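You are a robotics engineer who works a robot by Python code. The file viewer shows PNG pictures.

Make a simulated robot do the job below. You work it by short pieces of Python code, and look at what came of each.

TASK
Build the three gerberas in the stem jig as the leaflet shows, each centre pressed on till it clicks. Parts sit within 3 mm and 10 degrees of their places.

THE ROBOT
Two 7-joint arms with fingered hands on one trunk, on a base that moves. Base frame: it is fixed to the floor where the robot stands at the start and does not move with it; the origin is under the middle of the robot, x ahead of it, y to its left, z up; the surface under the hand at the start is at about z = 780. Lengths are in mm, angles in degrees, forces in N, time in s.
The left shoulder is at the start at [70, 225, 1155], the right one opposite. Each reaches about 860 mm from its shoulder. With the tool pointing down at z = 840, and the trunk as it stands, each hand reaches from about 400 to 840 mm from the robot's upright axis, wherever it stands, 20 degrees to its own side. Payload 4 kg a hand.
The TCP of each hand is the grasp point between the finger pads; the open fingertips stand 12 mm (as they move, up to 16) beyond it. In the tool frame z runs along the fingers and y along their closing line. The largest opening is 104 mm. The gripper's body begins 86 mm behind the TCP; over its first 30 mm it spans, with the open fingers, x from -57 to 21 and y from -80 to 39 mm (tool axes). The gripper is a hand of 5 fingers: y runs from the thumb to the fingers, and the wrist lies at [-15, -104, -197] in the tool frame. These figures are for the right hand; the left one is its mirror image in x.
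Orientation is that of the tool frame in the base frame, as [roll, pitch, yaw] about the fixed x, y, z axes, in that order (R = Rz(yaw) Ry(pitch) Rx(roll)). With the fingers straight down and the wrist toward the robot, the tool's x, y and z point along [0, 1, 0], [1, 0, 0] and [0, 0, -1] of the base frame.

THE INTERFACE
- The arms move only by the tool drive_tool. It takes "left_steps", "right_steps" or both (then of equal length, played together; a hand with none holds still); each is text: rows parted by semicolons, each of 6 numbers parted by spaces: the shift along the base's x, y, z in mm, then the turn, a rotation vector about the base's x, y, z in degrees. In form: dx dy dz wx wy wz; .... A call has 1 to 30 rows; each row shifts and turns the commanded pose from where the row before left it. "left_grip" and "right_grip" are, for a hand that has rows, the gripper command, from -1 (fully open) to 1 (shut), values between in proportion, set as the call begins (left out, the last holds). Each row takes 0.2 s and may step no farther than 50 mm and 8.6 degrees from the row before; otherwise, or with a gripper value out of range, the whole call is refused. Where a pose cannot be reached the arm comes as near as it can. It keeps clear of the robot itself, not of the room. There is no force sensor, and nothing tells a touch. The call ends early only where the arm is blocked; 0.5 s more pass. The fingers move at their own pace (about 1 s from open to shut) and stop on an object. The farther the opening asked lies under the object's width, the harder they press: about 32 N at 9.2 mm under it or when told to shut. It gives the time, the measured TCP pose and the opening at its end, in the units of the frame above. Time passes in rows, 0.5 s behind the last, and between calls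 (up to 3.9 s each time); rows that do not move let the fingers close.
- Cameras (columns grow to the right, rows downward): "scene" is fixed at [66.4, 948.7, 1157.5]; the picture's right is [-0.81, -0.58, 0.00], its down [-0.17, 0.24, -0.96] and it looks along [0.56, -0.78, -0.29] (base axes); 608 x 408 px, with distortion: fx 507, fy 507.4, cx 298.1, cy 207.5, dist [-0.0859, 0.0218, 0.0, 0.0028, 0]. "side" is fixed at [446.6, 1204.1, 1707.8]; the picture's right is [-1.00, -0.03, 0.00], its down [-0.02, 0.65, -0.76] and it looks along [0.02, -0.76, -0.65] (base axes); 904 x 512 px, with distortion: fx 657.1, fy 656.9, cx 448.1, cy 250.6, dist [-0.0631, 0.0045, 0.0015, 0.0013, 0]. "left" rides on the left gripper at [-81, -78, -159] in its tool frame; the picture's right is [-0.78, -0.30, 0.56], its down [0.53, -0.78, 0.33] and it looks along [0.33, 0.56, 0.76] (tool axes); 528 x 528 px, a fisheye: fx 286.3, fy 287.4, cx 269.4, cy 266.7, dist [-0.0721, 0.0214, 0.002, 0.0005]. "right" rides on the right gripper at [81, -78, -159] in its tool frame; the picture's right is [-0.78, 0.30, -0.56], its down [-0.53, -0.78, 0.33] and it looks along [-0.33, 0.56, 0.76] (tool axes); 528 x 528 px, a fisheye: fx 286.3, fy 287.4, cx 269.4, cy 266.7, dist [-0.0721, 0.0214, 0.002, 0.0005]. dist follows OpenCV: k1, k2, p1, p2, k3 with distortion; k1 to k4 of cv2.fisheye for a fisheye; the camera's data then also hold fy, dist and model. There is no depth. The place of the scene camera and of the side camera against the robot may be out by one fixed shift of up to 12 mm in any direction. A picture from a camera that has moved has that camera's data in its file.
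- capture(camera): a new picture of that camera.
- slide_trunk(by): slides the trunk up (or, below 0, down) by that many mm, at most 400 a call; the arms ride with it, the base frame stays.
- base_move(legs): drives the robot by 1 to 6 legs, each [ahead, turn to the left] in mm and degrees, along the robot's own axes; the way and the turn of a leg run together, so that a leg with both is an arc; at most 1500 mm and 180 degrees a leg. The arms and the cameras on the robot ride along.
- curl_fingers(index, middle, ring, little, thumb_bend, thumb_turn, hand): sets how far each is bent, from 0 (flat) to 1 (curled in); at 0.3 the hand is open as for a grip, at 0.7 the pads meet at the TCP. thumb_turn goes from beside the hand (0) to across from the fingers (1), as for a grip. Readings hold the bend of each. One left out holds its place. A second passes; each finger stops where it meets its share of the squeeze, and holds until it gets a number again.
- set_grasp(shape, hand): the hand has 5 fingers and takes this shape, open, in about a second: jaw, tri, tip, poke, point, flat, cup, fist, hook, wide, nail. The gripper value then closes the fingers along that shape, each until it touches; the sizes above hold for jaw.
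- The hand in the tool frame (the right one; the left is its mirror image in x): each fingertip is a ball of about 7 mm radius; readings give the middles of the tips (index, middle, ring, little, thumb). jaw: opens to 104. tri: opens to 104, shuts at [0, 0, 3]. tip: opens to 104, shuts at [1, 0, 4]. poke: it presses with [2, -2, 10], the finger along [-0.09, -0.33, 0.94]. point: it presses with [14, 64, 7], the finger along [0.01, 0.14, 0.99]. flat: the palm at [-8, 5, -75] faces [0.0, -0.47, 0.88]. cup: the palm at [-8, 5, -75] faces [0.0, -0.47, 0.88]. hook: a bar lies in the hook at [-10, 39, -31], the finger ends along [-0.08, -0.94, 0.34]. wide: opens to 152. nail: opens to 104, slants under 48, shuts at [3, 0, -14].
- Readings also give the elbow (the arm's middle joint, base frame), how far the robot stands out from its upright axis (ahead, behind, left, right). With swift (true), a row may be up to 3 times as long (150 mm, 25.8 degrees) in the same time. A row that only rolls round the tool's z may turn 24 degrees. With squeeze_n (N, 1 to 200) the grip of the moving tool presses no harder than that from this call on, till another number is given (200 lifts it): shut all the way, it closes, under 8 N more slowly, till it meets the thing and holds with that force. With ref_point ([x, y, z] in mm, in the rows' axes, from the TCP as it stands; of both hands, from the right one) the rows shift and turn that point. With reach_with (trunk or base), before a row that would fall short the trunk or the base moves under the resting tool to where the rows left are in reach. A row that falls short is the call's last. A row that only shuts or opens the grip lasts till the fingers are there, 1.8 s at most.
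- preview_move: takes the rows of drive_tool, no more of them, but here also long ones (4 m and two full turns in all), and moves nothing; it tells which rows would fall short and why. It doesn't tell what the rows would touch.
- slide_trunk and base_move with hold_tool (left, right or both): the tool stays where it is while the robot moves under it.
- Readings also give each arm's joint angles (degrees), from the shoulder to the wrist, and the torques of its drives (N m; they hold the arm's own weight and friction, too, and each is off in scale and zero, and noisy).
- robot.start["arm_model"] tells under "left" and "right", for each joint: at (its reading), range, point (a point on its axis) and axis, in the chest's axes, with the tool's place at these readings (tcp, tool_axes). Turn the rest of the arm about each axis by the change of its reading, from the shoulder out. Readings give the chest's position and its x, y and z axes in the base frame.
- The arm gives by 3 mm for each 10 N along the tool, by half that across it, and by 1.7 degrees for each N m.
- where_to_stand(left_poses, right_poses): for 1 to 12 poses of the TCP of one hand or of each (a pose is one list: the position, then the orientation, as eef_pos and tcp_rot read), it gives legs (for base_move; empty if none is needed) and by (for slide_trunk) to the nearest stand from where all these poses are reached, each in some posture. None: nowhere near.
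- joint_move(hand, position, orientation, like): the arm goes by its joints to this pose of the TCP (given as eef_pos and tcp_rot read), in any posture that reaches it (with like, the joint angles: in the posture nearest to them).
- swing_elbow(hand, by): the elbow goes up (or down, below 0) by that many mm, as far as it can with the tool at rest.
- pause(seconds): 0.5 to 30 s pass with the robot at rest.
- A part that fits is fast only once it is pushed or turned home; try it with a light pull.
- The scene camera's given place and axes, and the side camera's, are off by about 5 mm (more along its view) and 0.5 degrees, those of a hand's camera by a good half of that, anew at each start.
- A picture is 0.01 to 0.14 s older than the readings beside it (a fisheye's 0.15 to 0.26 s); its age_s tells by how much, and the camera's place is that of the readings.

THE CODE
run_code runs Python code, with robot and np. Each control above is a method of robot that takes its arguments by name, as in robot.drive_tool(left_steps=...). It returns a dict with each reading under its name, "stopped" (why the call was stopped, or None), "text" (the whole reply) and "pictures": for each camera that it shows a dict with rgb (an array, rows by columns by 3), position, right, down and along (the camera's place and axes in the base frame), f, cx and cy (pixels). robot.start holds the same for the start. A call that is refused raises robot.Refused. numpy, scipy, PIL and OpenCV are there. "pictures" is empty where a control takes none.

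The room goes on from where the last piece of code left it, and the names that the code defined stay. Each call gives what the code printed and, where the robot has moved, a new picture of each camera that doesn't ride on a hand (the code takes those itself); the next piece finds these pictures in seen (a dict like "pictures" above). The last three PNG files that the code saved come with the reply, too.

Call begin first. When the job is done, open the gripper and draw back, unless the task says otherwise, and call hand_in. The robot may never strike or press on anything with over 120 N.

Request:
begin()

```text
The code runs in /workdir/runs/start0.
t: 0.0
left_eef_pos: [445.9, 375.6, 1059.9]
left_tcp_rot: [-180.0, 0.0, 90.1]
left_opening: 103.7
left_shape: jaw
left_bend: [0.3, 0.3, 0.3, 0.3, 0.3, 0.97]
left_fingertips: [[-5.4, 58.2, 3.0], [11.3, 59.4, 3.9], [27.6, 60.0, -0.1], [43.1, 57.2, -18.9], [-0.6, -59.0, 1.6]]
left_joint angles: [32.4, 56.9, 8.2, 124.5, 63.0, -110.0, 25.9]
left_joint torques: [10.34, 9.97, 3.69, 0.82, -0.24, 0.69, 0.03]
left_elbow: [182.3, 502.6, 1014.2]
right_eef_pos: [507.0, 28.4, 1122.2]
right_tcp_rot: [179.9, 0.0, 90.0]
right_opening: 103.9
right_shape: jaw
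right_bend: [0.3, 0.3, 0.3, 0.3, 0.3, 0.97]
right_fingertips: [[6.2, 58.9, 3.4], [-11.3, 59.0, 4.5], [-28.0, 59.6, -0.2], [-42.7, 56.8, -18.4], [-0.1, -58.5, 1.8]]
right_joint angles: [105.3, 14.1, -77.4, 100.0, -109.8, 100.1, -98.2]
right_joint torques: [14.59, 1.08, 6.21, -1.96, -0.73, -0.27, -0.1]
right_elbow: [383.3, -289.1, 1244.9]
trunk travel left (down, up): [-650.0, 290.0]
robot x, y, heading: [-0.4, -0.7, -0.1]
stands out: [584.0, 270.0, 582.0, 346.0]
chest position: [-0.2, 0.5, 1154.5]
chest axes: [[1.0, 0.0, -0.0002], [0.0, 1.0, -0.0002], [0.0002, 0.0002, 1.0]]
at 0 s; pictures: scene, side
```

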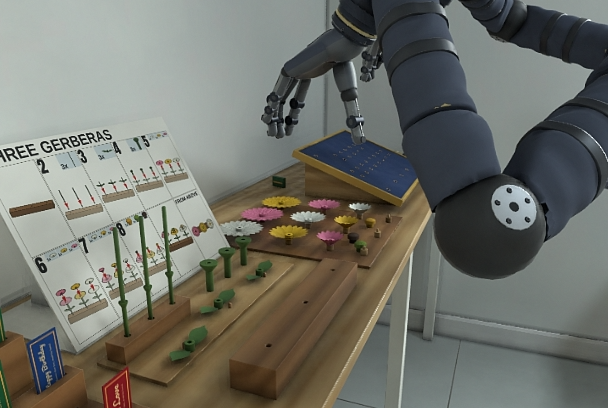

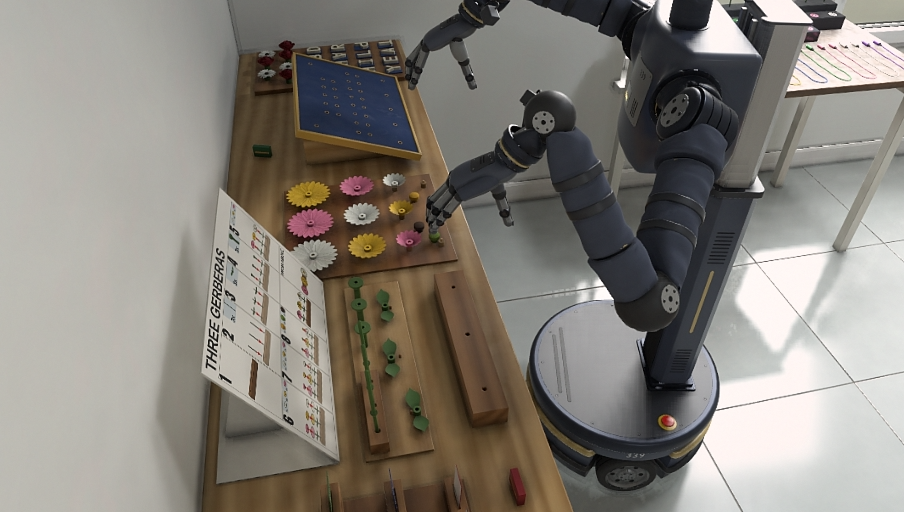

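```python
from PIL import Image
import cv2, json
print(robot.start.keys())
print(robot.start['arm_model'])
for c in ['left','right']:
    r=robot.capture(camera=c)
    p=r['pictures'][c]
    print({k:v for k,v in p.items() if k!='rgb'})
    Image.fromarray(p['rgb']).resize((1056,1056),Image.LANCZOS).save(f'{c}.png')
p=robot.start['pictures']['scene']
print({k:v for k,v in p.items() if k!='rgb'})
Image.fromarray(p['rgb']).crop((0,100,300,408)).resize((1200,1232),Image.LANCZOS).save('sc.png')
```

```text
dict_keys(['stopped', 'text', 't', 'left_eef_pos', 'left_tcp_rot', 'left_opening', 'left_shape', 'left_bend', 'left_fingertips', 'left_joint angles', 'left_joint torques', 'left_elbow', 'right_eef_pos', 'right_tcp_rot', 'right_opening', 'right_shape', 'right_bend', 'right_fingertips', 'right_joint angles', 'right_joint torques', 'right_elbow', 'trunk travel left (down, up)', 'robot x, y, heading', 'stands out', 'chest position', 'chest axes', 'pictures', 'arm_model'])
{'left': {'at': [32.38, 56.89, 8.22, 124.53, 63.05, -109.95, 25.9], 'range': [[-66.0, 170.0], [-23.0, 147.0], [-147.0, 147.0], [2.0, 144.0], [-164.0, 164.0], [-115.0, 115.0], [-172.0, 172.0]], 'point': [[69.8, 154.8, 0.1], [69.8, 224.8, 0.1], [98.8, 307.7, -45.5], [181.8, 502.8, -139.4], [242.0, 476.8, -62.4], [341.0, 390.2, 102.4], [374.1, 390.2, 58.4]], 'axis': [[0.0, -1.0, -0.0002], [0.8445, -0.0001, 0.5356], [-0.2926, -0.8377, 0.4611], [0.5647, -0.5405, -0.6236], [-0.4698, 0.4107, -0.7814], [-0.3488, -0.8995, -0.263], [-0.6019, -0.0001, 0.7986]], 'slides': [False, False, False, False, False, False, False], 'tcp': [445.5, 375.2, -94.9], 'tool_axes': [[-0.0001, 1.0, 0.0001], [1.0, 0.0001, 0.0001], [0.0001, 0.0001, -1.0]]}, 'right': {'at': [105.28, 14.09, -77.38, 99.96, -109.77, 100.11, -98.23], 'range': [[-66.0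, 170.0], [-23.0, 147.0], [-147.0, 147.0], [2.0, 144.0], [-164.0, 164.0], [-115.0, 115.0], [-172.0, 172.0]], 'point': [[69.8, -155.2, 0.1], [69.8, -225.2, 0.0], [162.4, -249.3, 25.4], [382.0, -286.6, 89.9], [401.7, -191.5, 118.2], [403.2, 13.9, 165.7], [436.3, 13.9, 121.8]], 'axis': [[0.0, -1.0, -0.0002], [0.2637, 0.0002, -0.9646], [0.9356, -0.2434, 0.2558], [-0.3086, -0.2121, 0.9272], [0.0071, 0.9743, 0.2252], [-0.7906, 0.1434, -0.5953], [0.6015, 0.0, -0.7989]], 'slides': [False, False, False, False, False, False, False], 'tcp': [507.6, 28.9, -31.6], 'tool_axes': [[0.0002, 1.0, 0.0002], [1.0, -0.0002, -0.0004], [-0.0004, 0.0002, -1.0]]}}
{'position': array([ 368. ,  295.1, 1220.1]), 'right': array([-0.2951, -0.7767, -0.5565]), 'down': array([-0.7773,  0.5339, -0.3327]), 'along': array([ 0.5555,  0.3345, -0.7612]), 'f': 286.3, 'cx': 269.4, 'cy': 266.7, 'fy': 287.4, 'dist': array([-0.0721,  0.0214,  0.002 ,  0.0005]), 'model': 'fisheye', 'age_s': 0.168}
{'position': array([ 428.3,  110.5, 1282.9]), 'right': array([ 0.2953, -0.7767,  0.5565]), 'down': array([-0.7781, -0.5334, -0.3315]), 'along': array([ 0.5543, -0.335 , -0.7618]), 'f': 286.3, 'cx': 269.4, 'cy': 266.7, 'fy': 287.4, 'dist': array([-0.0721,  0.0214,  0.002 ,  0.0005]), 'model': 'fisheye', 'age_s': 0.227}
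{'position': array([  66.4,  948.7, 1157.5]), 'right': array([-0.8149, -0.5797,  0.    ]), 'down': array([-0.1673,  0.2352, -0.9574]), 'along': array([ 0.555 , -0.7802, -0.2887]), 'f': 507.0, 'cx': 298.1, 'cy': 207.5, 'fy': 507.4, 'dist': array([-0.0859,  0.0218,  0.    ,  0.0028,  0.    ]), 'model': 'radial', 'age_s': 0.066}
at 0 s; pictures: left.png, right.png, sc.png
```

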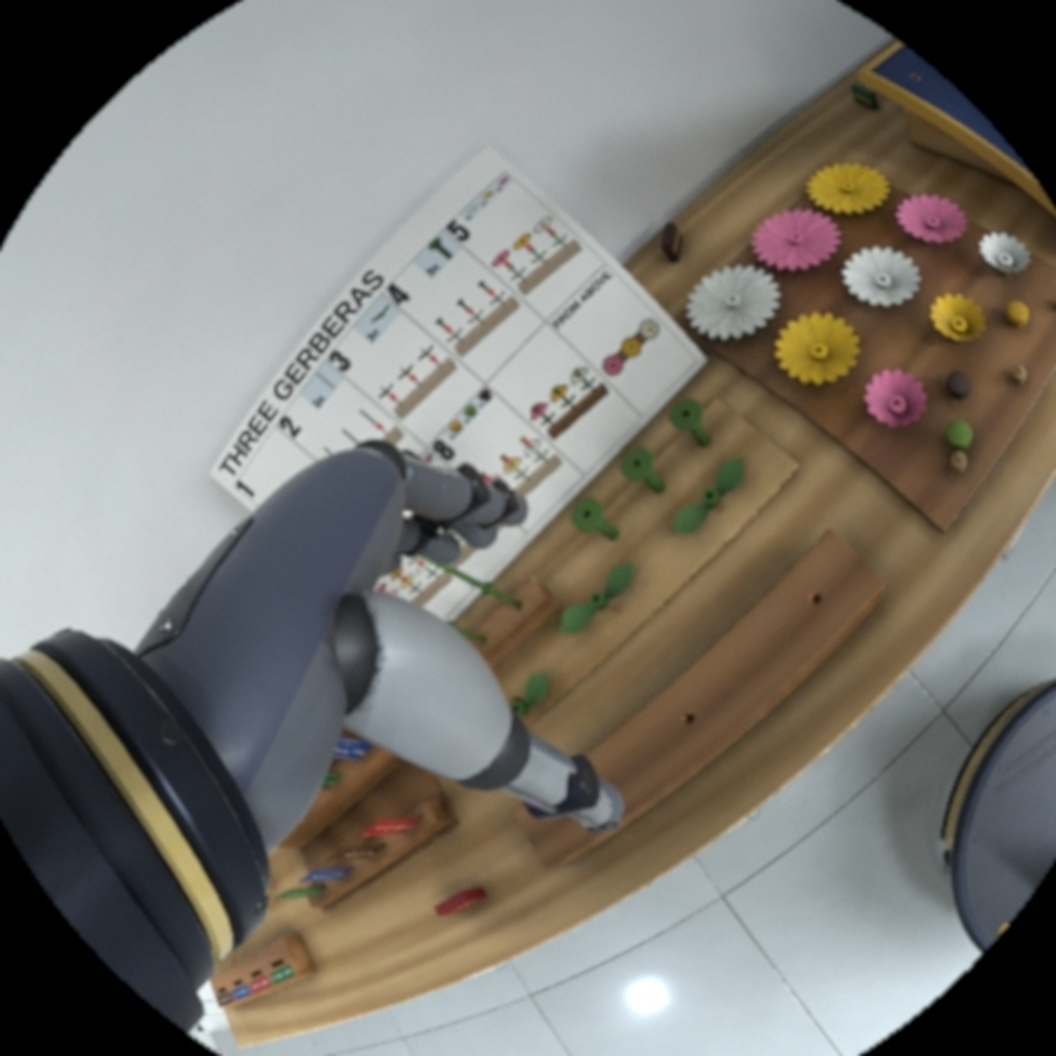

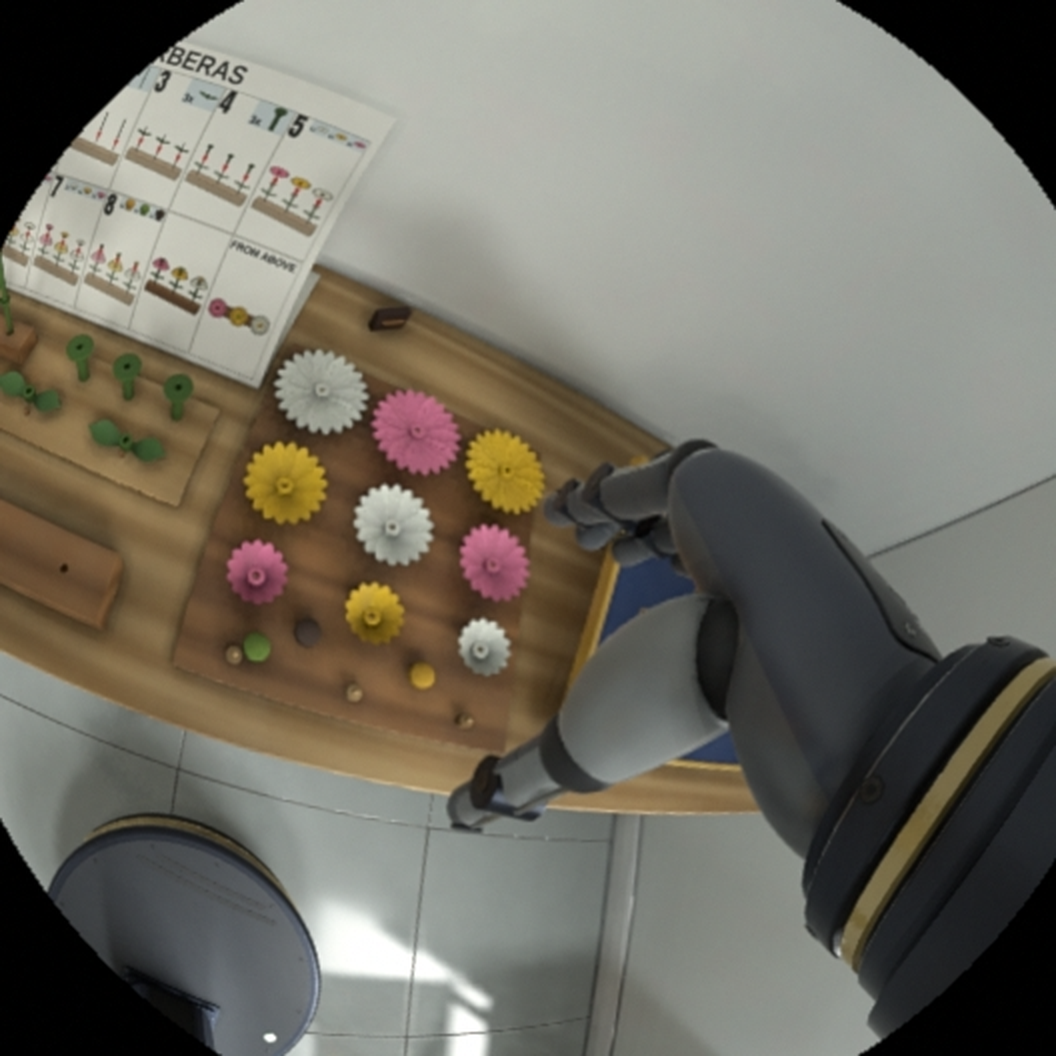

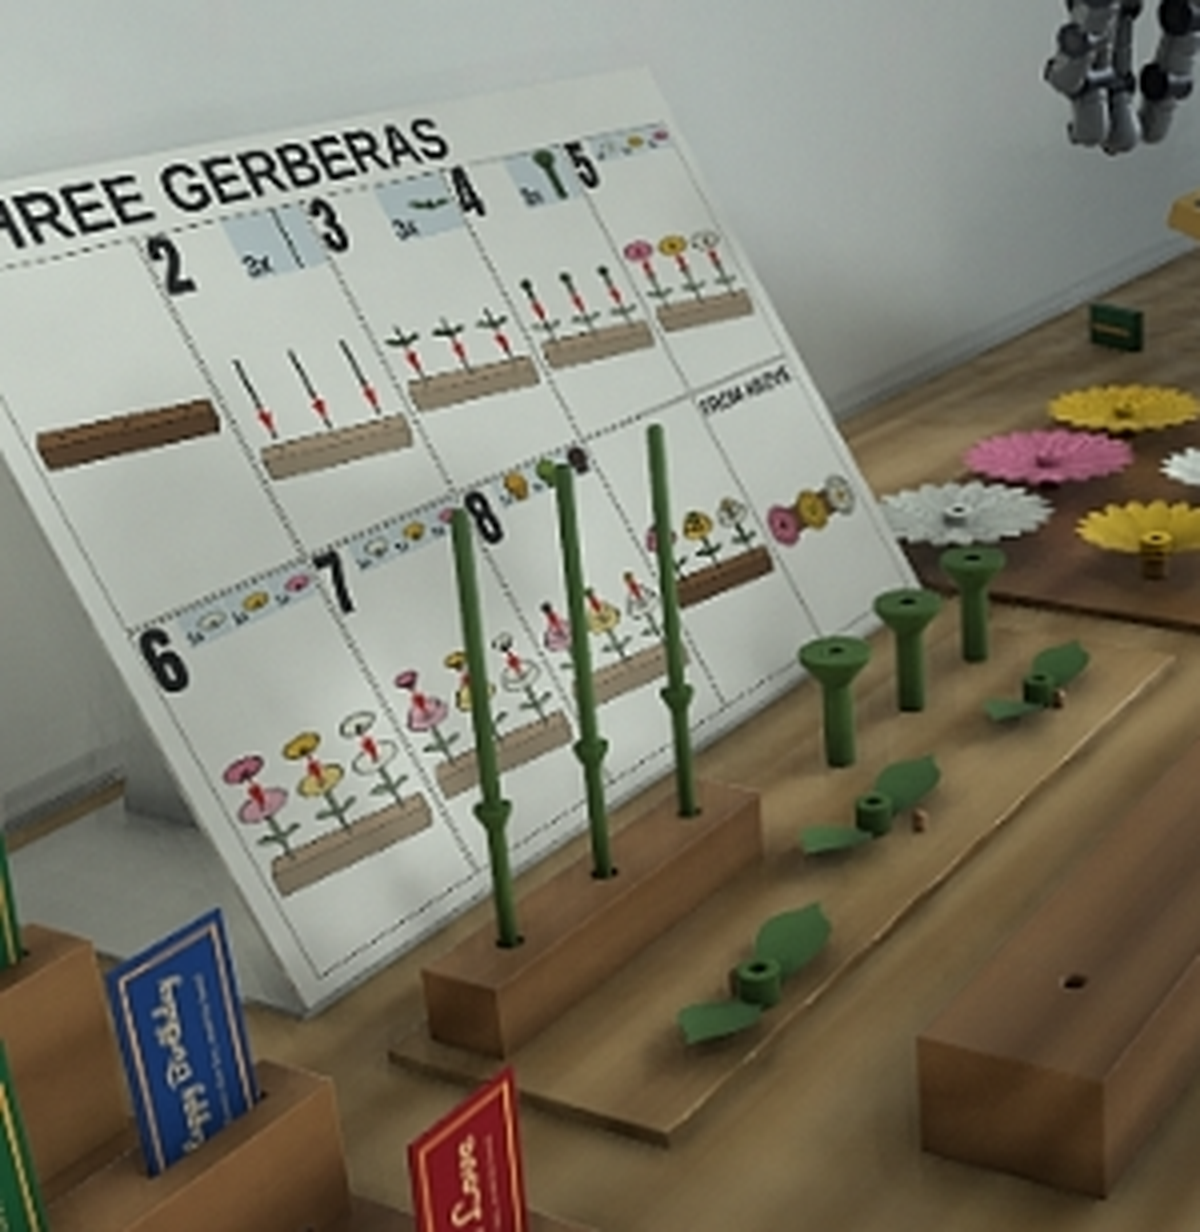

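```python
import pickle
from scipy.spatial.transform import Rotation as Rot
from PIL import ImageDraw
np.set_printoptions(precision=2,suppress=True,linewidth=160)
A=np.array
def unit(v): v=np.asarray(v,float); return v/np.linalg.norm(v,axis=-1,keepdims=True)
def camR(p): return np.stack([p['right'],p['down'],p['along']],1)
def proj(p,X):
    X=np.asarray(X,float); sh=X.shape[:-1]; X=X.reshape(-1,3)
    c=(X-p['position'])@camR(p); d=p['dist']
    if p['model']=='fisheye':
        r=np.hypot(c[:,0],c[:,1]); th=np.arctan2(r,c[:,2])
        td=th*(1+d[0]*th**2+d[1]*th**4+d[2]*th**6+d[3]*th**8)
        s=td/np.maximum(r,1e-9); x=c[:,0]*s; y=c[:,1]*s
    else:
        a=c[:,0]/c[:,2]; b=c[:,1]/c[:,2]; r2=a*a+b*b
        k=1+d[0]*r2+d[1]*r2**2+d[4]*r2**3
        x=a*k+2*d[2]*a*b+d[3]*(r2+2*a*a); y=b*k+d[2]*(r2+2*b*b)+2*d[3]*a*b
    return np.stack([p['f']*x+p['cx'],p['fy']*y+p['cy']],1).reshape(sh+(2,))
def ray(p,uv):
    uv=np.asarray(uv,float); sh=uv.shape[:-1]; uv=uv.reshape(-1,2)
    x=(uv[:,0]-p['cx'])/p['f']; y=(uv[:,1]-p['cy'])/p['fy']; d=p['dist']
    if p['model']=='fisheye':
        td=np.hypot(x,y); th=td.copy()
        for i in range(20): th=td/(1+d[0]*th**2+d[1]*th**4+d[2]*th**6+d[3]*th**8)
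        s=np.sin(th)/np.maximum(td,1e-9); c=np.stack([x*s,y*s,np.cos(th)],1)
    else:
        n=cv2.undistortPoints(np.stack([x,y],1)[:,None],np.eye(3),np.array(d))[:,0]
        c=unit(np.c_[n,np.ones(len(n))])
    return (c@camR(p).T).reshape(sh+(3,))
def onz(p,uv,z):
    r=ray(p,uv); return p['position']+r*((z-p['position'][2])/r[...,2:3])
def tri(obs):
    M=np.zeros((3,3)); b=np.zeros(3)
    for p,uv in obs:
        r=ray(p,uv); P=np.eye(3)-np.outer(r,r); M+=P; b+=P@p['position']
    X=np.linalg.solve(M,b)
    return X,A([proj(p,X)-uv for p,uv in obs])
def virt(p,X,span,n=800,up=(0,0,1)):
    # virtual pinhole camera looking at X, span mm wide at X
    X=np.asarray(X,float); al=X-p['position']; D=np.linalg.norm(al); al/=D
    rt=unit(np.cross(al,up)); dn=np.cross(al,rt); f=n*D/span
    u,v=np.meshgrid(np.arange(n),np.arange(n)); c=(n-1)/2
    P=p['position']+100*(al+((u-c)/f)[...,None]*rt+((v-c)/f)[...,None]*dn)
    m=proj(p,P).astype(np.float32)
    img=cv2.remap(p['rgb'],m[...,0],m[...,1],cv2.INTER_CUBIC)
    return dict(rgb=img,position=p['position'],right=rt,down=dn,along=al,f=f,fy=f,cx=c,cy=c,dist=np.zeros(5),model='radial')
def save(img,name):
    Image.fromarray(img if isinstance(img,np.ndarray) else img['rgb']).save(name)
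S=dict(robot.start)
def upd(r):
    for k,v in r.items():
        if k!='pictures': S[k]=v
    if r.get('stopped'): print('STOPPED',r['stopped'])
    return r
def pose(h): return A(S[h+'_eef_pos'],float),Rot.from_euler('xyz',S[h+'_tcp_rot'],degrees=True).as_matrix()
ALL=[]
def cap(c):
    r=upd(robot.capture(camera=c)); p=r['pictures'][c]; p['cam']=c
    p['S']={k:v for k,v in r.items() if k not in('pictures','text')}
    p['id']=len(ALL); ALL.append(p)
    return p
L0=cap('left');R0=cap('right');SC0=cap('scene');SD0=cap('side')
print(robot.capture(camera='left')['text'])
for nm,l,r_ in [('white big',(733,299),(321,390)),('pink small',(898,404),(256,576)),('jig hole',(817,598),(64,568)),('calyx',(688,414),(178,386)),('leaflet TR',(489,146),(396,118)),('leaflet BR',(707,358),(259,388)),('board',(946,531),(173,665))]:
    print(nm,*tri([(L0,A(l)/2-.25),(R0,A(r_)/2-.25)]))
for nm,l,r_ in [('h1',(269,346),(484,388)),('h2',(305,301),(468,335)),('stem1',(115,227),(371,388)),('BL',(76,353),(339,462))]:
    print(nm,*tri([(SC0,A(l)),(SD0,A(r_))]))
```

```text
taken
white big [778.77 185.26 796.18] [[ 1.44  0.59]
 [ 0.02 -1.54]]
pink small [576.87 134.18 793.96] [[ 1.31  0.68]
 [-0.02 -1.53]]
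jig hole [476.9  286.95 809.74] [[ 1.41  0.99]
 [ 0.11 -1.66]]
calyx [668.53 297.35 826.63] [[ 0.8   0.37]
 [ 0.   -0.85]]
leaflet TR [ 900.21  282.27 1037.98] [[ 0.61  0.11]
 [-0.05 -0.56]]
leaflet BR [752.79 246.09 772.79] [[ 1.59  0.7 ]
 [ 0.06 -1.69]]
board [469.9  162.99 773.08] [[ 1.29  0.8 ]
 [-0.03 -1.56]]
h1 [408.25 527.08 818.84] [[ 1.31 -1.26]
 [-0.5   1.26]]
h2 [435.51 411.74 822.62] [[ 0.51 -0.4 ]
 [-0.27  0.47]]
stem1 [570.36 625.73 959.49] [[-6.34  5.39]
 [ 2.36 -6.43]]
BL [635.28 653.59 786.42] [[ 1.17 -1.1 ]
 [-0.29  1.31]]
at 0 s; pictures: none, as the robot has not moved
```

```python
RD=A([[0,1,0],[1,0,0],[0,0,-1.]])
def rz(a): return Rot.from_euler('z',a,degrees=True).as_matrix()
def ry(a): return Rot.from_euler('y',a,degrees=True).as_matrix()
def rx(a): return Rot.from_euler('x',a,degrees=True).as_matrix()
def rv(R): return Rot.from_matrix(R).as_rotvec(degrees=True)
def rvm(v): return Rot.from_rotvec(v,degrees=True).as_matrix()
def eul(R): return Rot.from_matrix(R).as_euler('xyz',degrees=True)
def rows_to(p0,R0_,p1,R1,step=30,astep=6):
    d=A(p1,float)-p0; w=rv(R1@R0_.T)
    n=int(max(1,np.ceil(np.linalg.norm(d)/step),np.ceil(np.linalg.norm(w)/astep)))
    return [np.r_[d/n,w/n]]*n
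def txt(rows): return '; '.join(' '.join(f'{v:.3f}' for v in r) for r in rows)
def prev(h,p1,R1):
    p0,R0_=pose(h); rows=rows_to(p0,R0_,p1,R1,45,8)
    r=robot.preview_move(**{h+'_steps':txt(rows[:30])}); print(r['text']); return r
def show(h):
    print(h,'t',S['t'],'pos',S[h+'_eef_pos'],'rot',S[h+'_tcp_rot'],'open',S[h+'_opening'],'q',S[h+'_joint angles'],'elb',S[h+'_elbow'])
R1=rz(0)@ry(-35)@RD
print(R1)
p1=A([680,470,1100.])
print('cam',p1+R1@A([-81,-78,-159]),'along',R1@A([.33,.56,.76]))
prev('left',p1,R1)
```

```text
[[ 0.    0.82  0.57]
 [ 1.    0.    0.  ]
 [ 0.    0.57 -0.82]]
cam [ 524.91  389.   1185.51] along [ 0.89  0.33 -0.3 ]
every row is in reach
left fingertips at the last pose, as now bent (base frame): [[729.0, 463.0, 1131.0], [730.0, 480.0, 1131.0], [729.0, 497.0, 1135.0], [716.0, 512.0, 1148.0], [632.0, 470.0, 1065.0]]
at 0 s; pictures: scene, side
```

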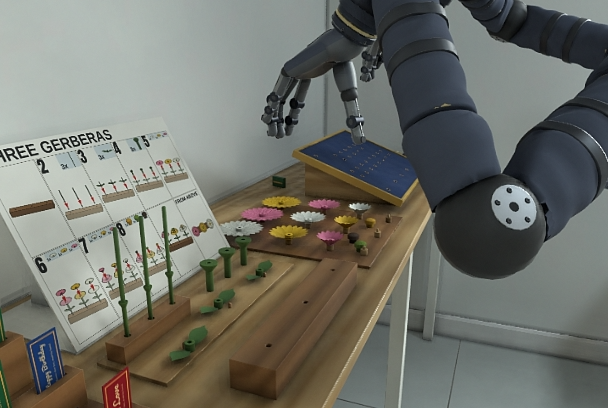

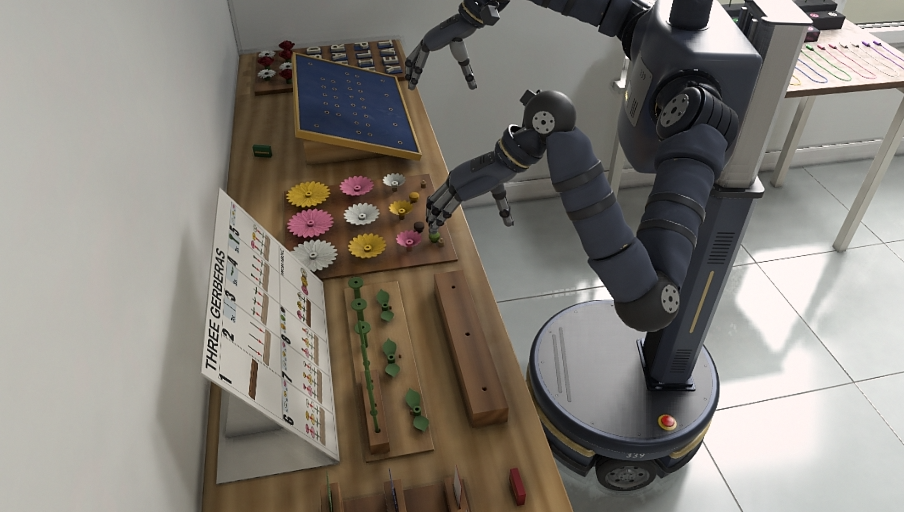

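```python
CMD={h:pose(h) for h in('left','right')}
def drive(h,rows,grip=None,**kw):
    a={h+'_steps':txt(rows)}
    if grip is not None: a[h+'_grip']=grip
    r=upd(robot.drive_tool(**a,**kw))
    p,R=CMD[h]
    for w in rows: p=p+w[:3]; R=rvm(w[3:])@R
    CMD[h]=(p,R)
    return r
def goto(h,p1,R1=None,step=30,astep=6,grip=None,quiet=False,**kw):
    p0,R0_=CMD[h]
    if R1 is None: R1=R0_
    rows=rows_to(p0,R0_,p1,R1,step,astep)
    for i in range(0,len(rows),30):
        r=drive(h,rows[i:i+30],grip if i==0 else None,**kw)
        pm,Rm=pose(h)
        if r.get('stopped') or np.linalg.norm(pm-CMD[h][0])>6:
            print('!!',r['text'][:600]); raise RuntimeError('off target %s %s'%(pm,CMD[h][0]))
    if not quiet: print(h,'pos',pm,'err',pm-CMD[h][0],'rerr',rv(Rm@CMD[h][1].T),'open',S[h+'_opening'])
    return r
R1=rz(10)@ry(-25)@RD
goto('left',[640,370,1040],R1)
L1=cap('left')
r=goto('left',[690,375,960],R1)
print(r['text'])
L2=cap('left')
save(cv2.resize(L2['rgb'],None,fx=2,fy=2,interpolation=cv2.INTER_CUBIC),'a.png')
save(virt(L2,[770,340,860],260,1000),'b.png')
save(virt(L1,[780,400,900],400,1000),'c.png')
```

```text
left pos [ 639.8  369.6 1040.4] err [-0.2 -0.4  0.4] rerr [ 0.1   0.02 -0.1 ] open 103.7
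left pos [690.1 375.1 959.8] err [ 0.1  0.1 -0.2] rerr [ 0.1   0.02 -0.2 ] open 103.7
t: 3.4
left_eef_pos: [690.1, 375.1, 959.8]
left_tcp_rot: [155.0, -0.1, 99.8]
left_opening: 103.7
left_shape: jaw
left_bend: [0.3, 0.3, 0.3, 0.3, 0.3, 0.97]
left_fingertips: [[-5.4, 58.2, 3.0], [11.3, 59.4, 3.9], [27.6, 60.0, -0.1], [43.1, 57.2, -18.9], [-0.6, -59.0, 1.6]]
left_joint angles: [37.5, 40.6, -18.4, 94.0, 21.5, -61.6, 28.8]
left_joint torques: [15.82, 7.87, 4.78, 4.43, -0.48, 0.91, 0.07]
left_elbow: [241.4, 433.2, 965.7]
right_eef_pos: [506.9, 28.5, 1122.2]
right_tcp_rot: [179.9, 0.0, 90.0]
right_opening: 103.9
right_shape: jaw
right_bend: [0.3, 0.3, 0.3, 0.3, 0.3, 0.97]
right_fingertips: [[6.2, 58.9, 3.4], [-11.3, 59.0, 4.5], [-28.0, 59.6, -0.2], [-42.7, 56.8, -18.4], [-0.1, -58.5, 1.8]]
right_joint angles: [105.3, 14.0, -77.4, 99.9, -109.8, 100.1, -98.3]
right_joint torques: [14.67, 1.08, 6.4, -1.89, -0.76, -0.24, -0.1]
right_elbow: [383.3, -289.1, 1244.9]
left joints allow a turn about the tool's z of: [140.0, -160.0]
trunk travel left (down, up): [-650.0, 290.0]
robot x, y, heading: [-0.4, -0.7, -0.1]
stands out: [755.0, 270.0, 512.0, 346.0]
chest position: [-0.5, 0.4, 1154.4]
chest axes: [[1.0, 0.0, 0.0001], [0.0, 1.0, -0.0001], [-0.0001, 0.0001, 1.0]]
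at 3 s; pictures: scene, side, a.png, b.png, c.png
```

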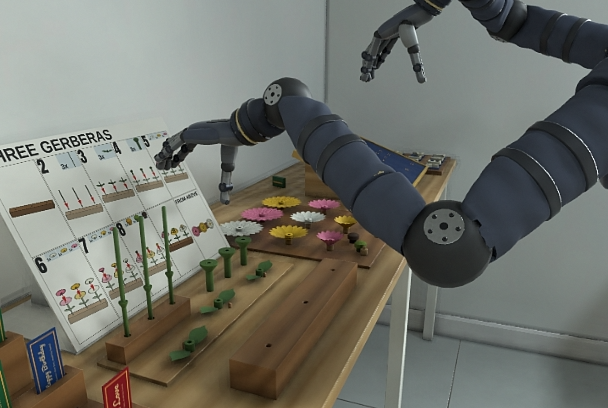

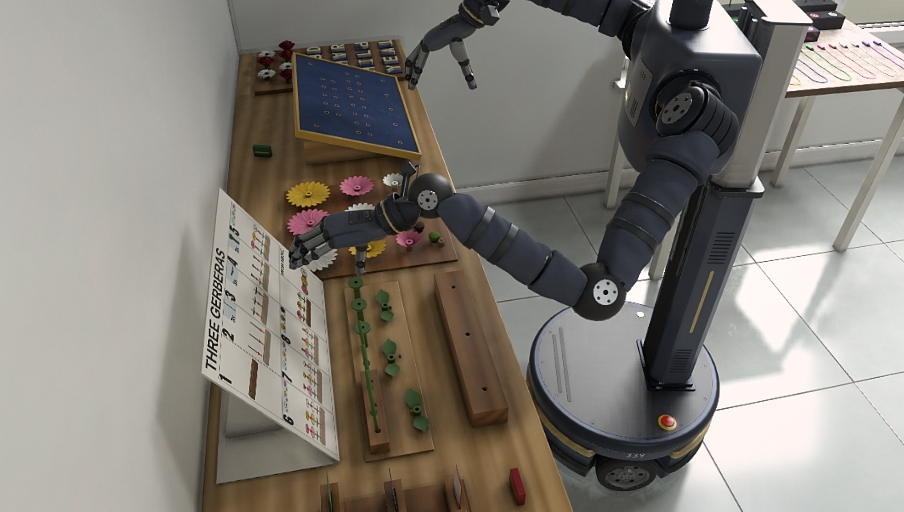

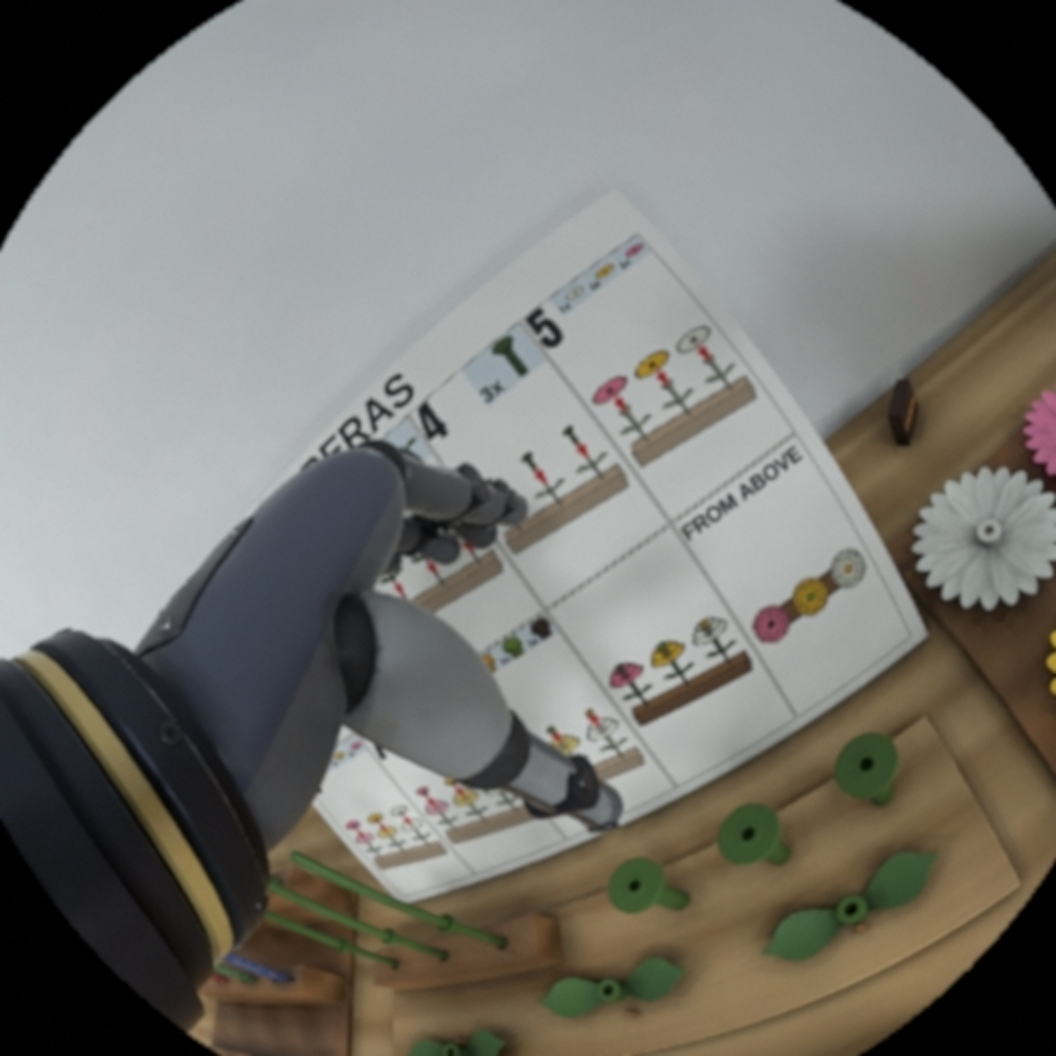

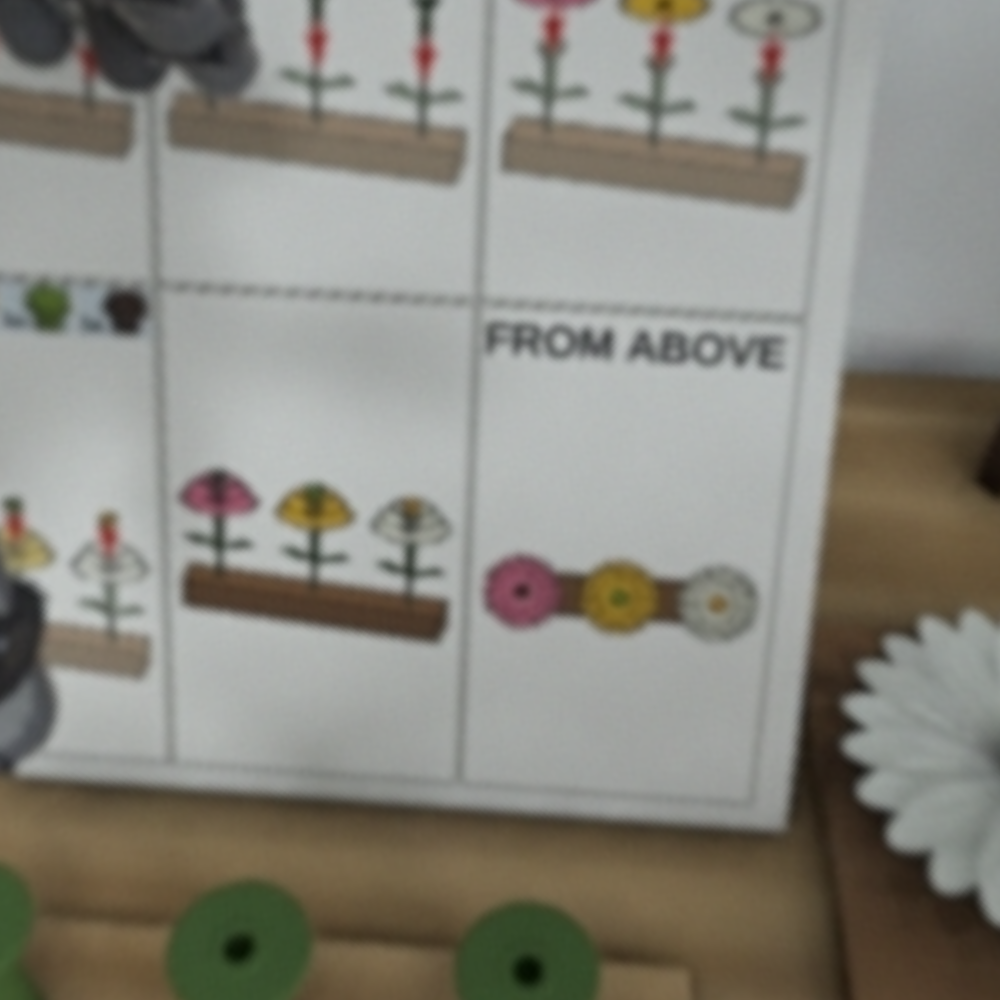

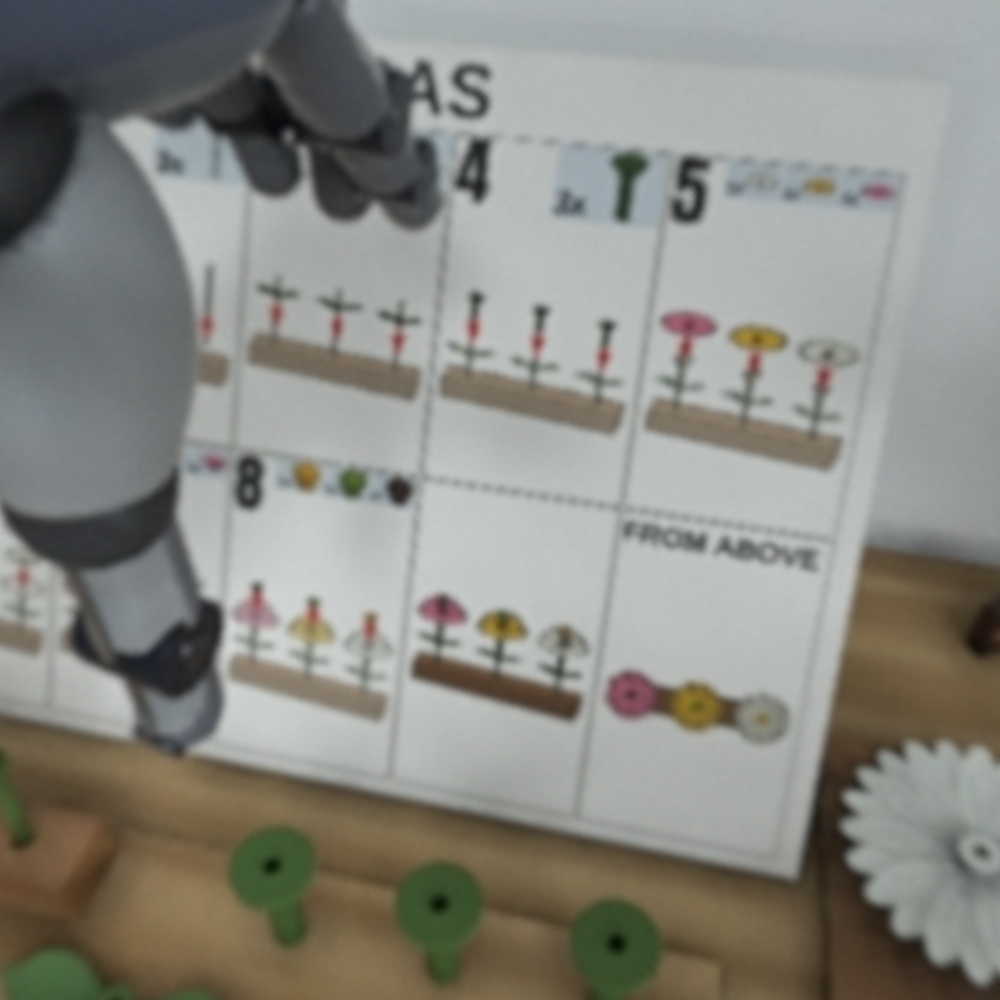

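```python
goto('left',[600,400,1080],R1)
L3=cap('left')
def ortho(p,z,x0,x1,y0,y1,s=1.0,grid=50):
    xs=np.arange(x1,x0,-1/s); ys=np.arange(y1,y0,-1/s)
    Y,X=np.meshgrid(ys,xs); P=np.stack([X,Y,np.full_like(X,z)],-1)
    m=proj(p,P).astype(np.float32)
    img=cv2.remap(p['rgb'],m[...,0],m[...,1],cv2.INTER_CUBIC)
    if grid:
        img=img.copy()
        for x in np.arange(np.ceil(x0/grid)*grid,x1,grid):
            v=int(round((x1-x)*s)); cv2.line(img,(0,v),(12,v),(255,255,0),1); cv2.putText(img,str(int(x)),(14,v+4),0,.4,(255,255,0),1)
            for y in np.arange(np.ceil(y0/grid)*grid,y1,grid):
                cv2.drawMarker(img,(int(round((y1-y)*s)),v),(0,255,255),cv2.MARKER_CROSS,5,1)
        for y in np.arange(np.ceil(y0/grid)*grid,y1,grid):
            u=int(round((y1-y)*s)); cv2.line(img,(u,0),(u,12),(255,255,0),1); cv2.putText(img,str(int(y)),(u-12,24),0,.4,(255,255,0),1)
    return img
save(ortho(L0,775,200,1000,-300,900,1.0,100),'a.png')
save(ortho(R0,775,200,1000,-500,700,1.0,100),'b.png')
for p in ALL:
    if p['cam'] in('left','right'):
        h=p['cam']; t=A(p['S'][h+'_eef_pos']); R=Rot.from_euler('xyz',p['S'][h+'_tcp_rot'],degrees=True).as_matrix()
        print(h,R.T@(p['position']-t),rv(R.T@camR(p)))
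```

```text
left pos [ 600.1  400.3 1079. ] err [ 0.1  0.3 -1. ] rerr [ 0.02 -0.1   0.  ] open 103.7
Traceback (most recent call last):
  File "code5", line 22, in <module>
    h=p['cam']; t=A(p['S'][h+'_eef_pos']); R=Rot.from_euler('xyz',p['S'][h+'_tcp_rot'],degrees=True).as_matrix()
                    ~~~~~~^^^^^^^^^^^^^^
KeyError: 'left_eef_pos'
at 5 s; pictures: scene, side, a.png, b.png
```

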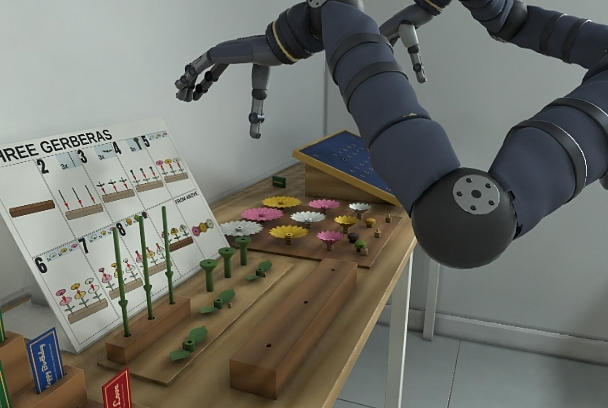

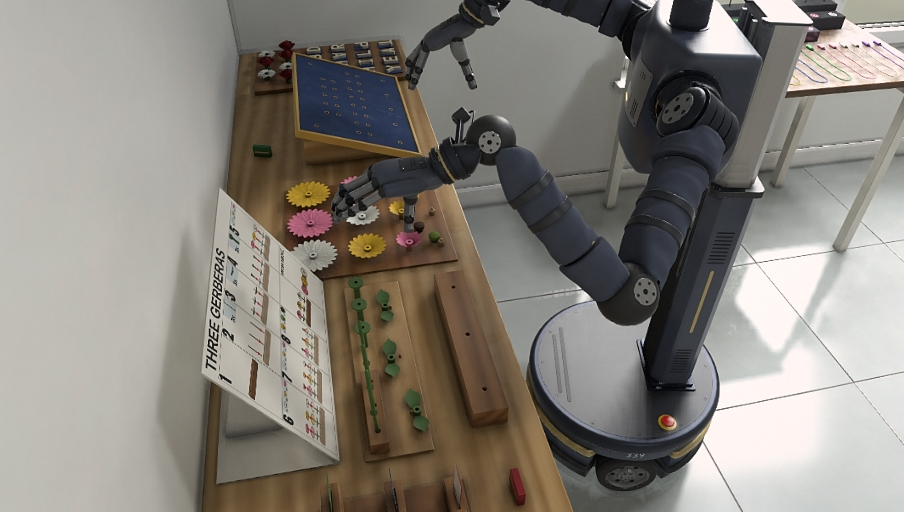

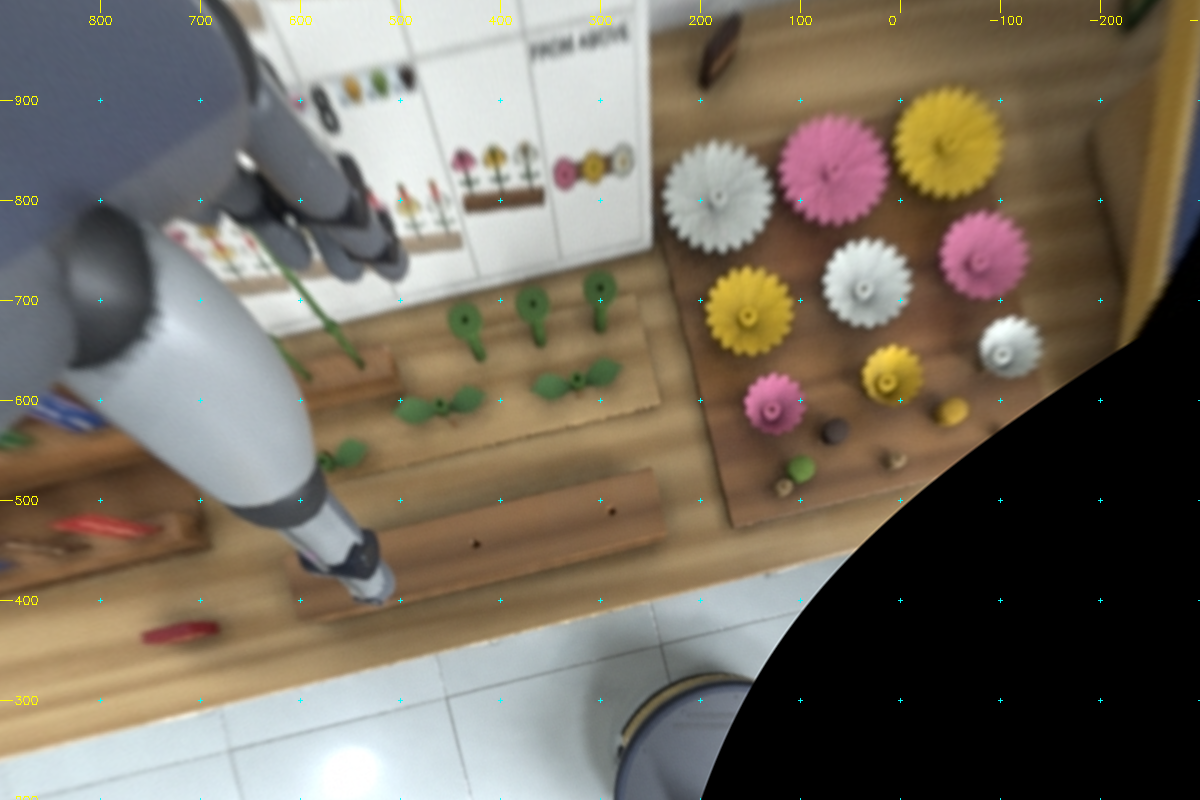

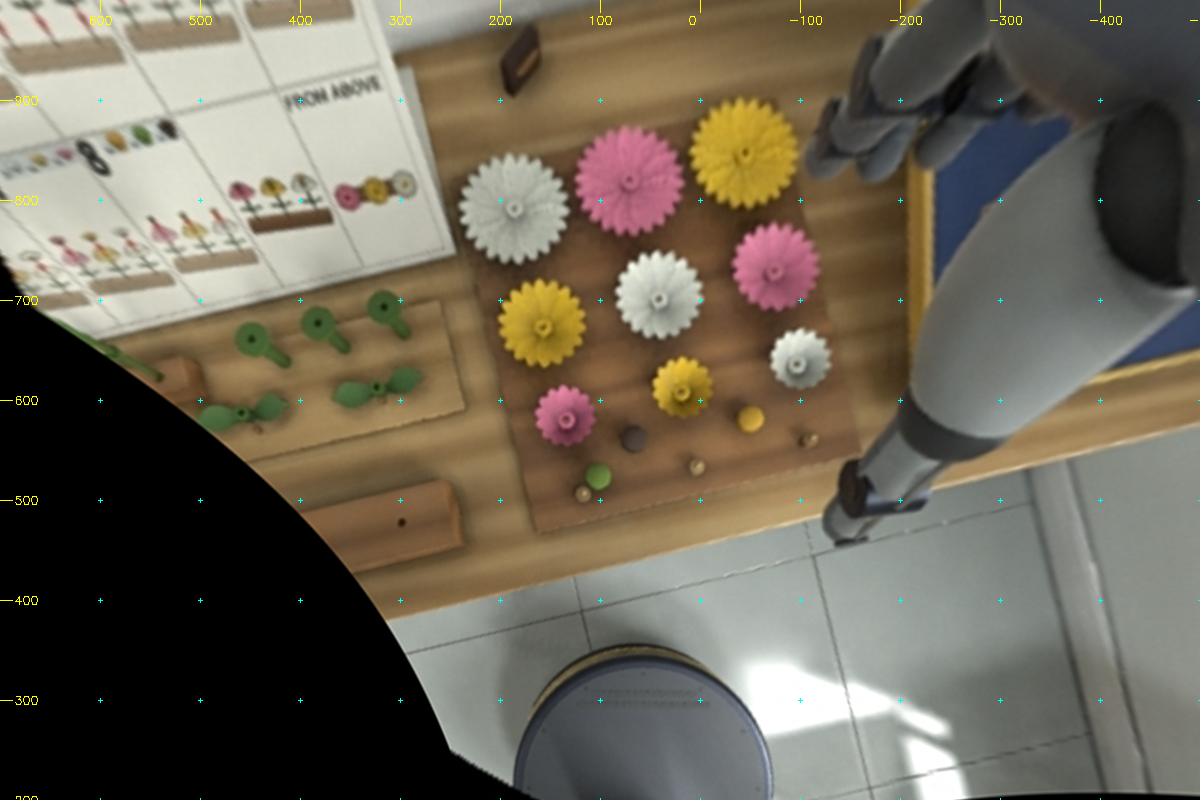

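```python
def cap(c):
    r=robot.capture(camera=c); p=r['pictures'][c]; p['cam']=c
    p['S']={k:v for k,v in S.items() if k not in('pictures','text')}
    p['cmd']={h:(CMD[h][0].copy(),CMD[h][1].copy()) for h in CMD}
    p['id']=len(ALL); ALL.append(p)
    return p
print('wall base',onz(SD0,(600,190),0),onz(SD0,(480,205),0))
print('rear table legs',onz(SD0,(840,250),0),onz(SD0,(765,190),0),'corner',onz(SD0,(786,97),750))
print('blue top',tri([(SC0,A((346,131))),(SD0,A((294,55)))]),tri([(SC0,A((293,153))),(SD0,A((295,135)))]))
for p,r in[(L0,robot.start),(L3,S)]:
    h='left'; t=A(r[h+'_eef_pos']); R=Rot.from_euler('xyz',r[h+'_tcp_rot'],degrees=True).as_matrix()
    print(h,R.T@(p['position']-t),rv(R.T@camR(p)))
print(L2['position'],R1.T@(L2['position']-A([690,375,960])),rv(R1.T@camR(L2)))
print(L1['position'],R1.T@(L1['position']-A([640,370,1040])),rv(R1.T@camR(L1)))
print(L3['position'],R1.T@(L3['position']-A([600,400,1080])),rv(R1.T@camR(L3)))
```

```text
wall base [ -158.96 -1206.65     0.  ] [  377.98 -1077.29     0.  ]
rear table legs [-1085.44  -825.88     0.  ] [ -912.94 -1236.09     0.  ] corner [-558.3  -676.36  750.  ]
blue top (array([ 948.46, -578.18,  905.11]), array([[ 0.13, -0.02],
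       [-0.13,  0.09]])) (array([ 848.81, -128.01,  907.45]), array([[ 0.07,  0.01],
       [-0.07,  0.04]]))
left [ -80.36  -78.04 -160.2 ] [ -38.57  -38.52 -143.59]
left [ -79.38  -76.71 -161.05] [ -38.37  -38.45 -143.57]
[ 568.   273.2 1072.2] [ -79.07  -77.49 -159.93] [ -38.43  -38.38 -143.57]
[ 518.   267.9 1152.6] [ -79.36  -77.37 -160.32] [ -38.39  -38.51 -143.59]
[ 478.2  298.2 1192.3] [ -79.1   -77.27 -159.94] [ -38.41  -38.58 -143.55]
at 5 s; pictures: none, as the robot has not moved
```

```python
def sync():
    for h in CMD: CMD[h]=pose(h)
goto('left',[480,380,1090],RD)
r=upd(robot.slide_trunk(by=130)); sync()
r=upd(robot.base_move(legs=[[0,-40],[-250,0],[0,53.6],[130,0]])); sync()
print(r['text'])
```

```text
left pos [ 478.5  381.1 1090.3] err [-1.5  1.1  0.3] rerr [ 0.   0.1 -0.1] open 103.7
t: 15.8
left_eef_pos: [312.4, 670.6, 1221.9]
left_tcp_rot: [179.8, 0.0, 103.1]
left_opening: 103.7
left_shape: jaw
left_bend: [0.3, 0.3, 0.3, 0.3, 0.3, 0.97]
left_fingertips: [[-5.4, 58.2, 3.0], [11.3, 59.4, 3.9], [27.6, 60.0, -0.1], [43.1, 57.2, -18.9], [-0.6, -59.0, 1.6]]
left_joint angles: [47.7, 64.3, -9.1, 115.9, 68.0, -103.0, 27.7]
left_joint torques: [10.95, 8.14, 4.58, 0.44, -0.37, 0.76, 0.01]
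left_elbow: [-0.4, 742.6, 1199.8]
right_eef_pos: [418.2, 335.1, 1253.2]
right_tcp_rot: [179.9, 0.0, 103.1]
right_opening: 103.7
right_shape: jaw
right_bend: [0.3, 0.3, 0.3, 0.3, 0.3, 0.97]
right_fingertips: [[6.2, 58.9, 3.4], [-11.3, 59.0, 4.5], [-28.0, 59.6, -0.2], [-42.7, 56.8, -18.4], [-0.1, -58.5, 1.8]]
right_joint angles: [105.4, 14.1, -77.4, 100.0, -109.7, 100.1, -98.2]
right_joint torques: [14.7, 1.02, 5.9, -1.92, -0.87, -0.25, -0.06]
right_elbow: [369.9, -0.9, 1373.5]
trunk travel left (down, up): [-780.0, 160.0]
robot x, y, heading: [-66.1, 189.3, 13.1]
stands out: [580.0, 270.0, 600.0, 346.0]
chest position: [-69.4, 192.1, 1285.0]
chest axes: [[0.9741, 0.2261, 0.0026], [-0.2261, 0.9741, -0.0002], [-0.0026, -0.0004, 1.0]]
at 16 s; pictures: scene, side
```

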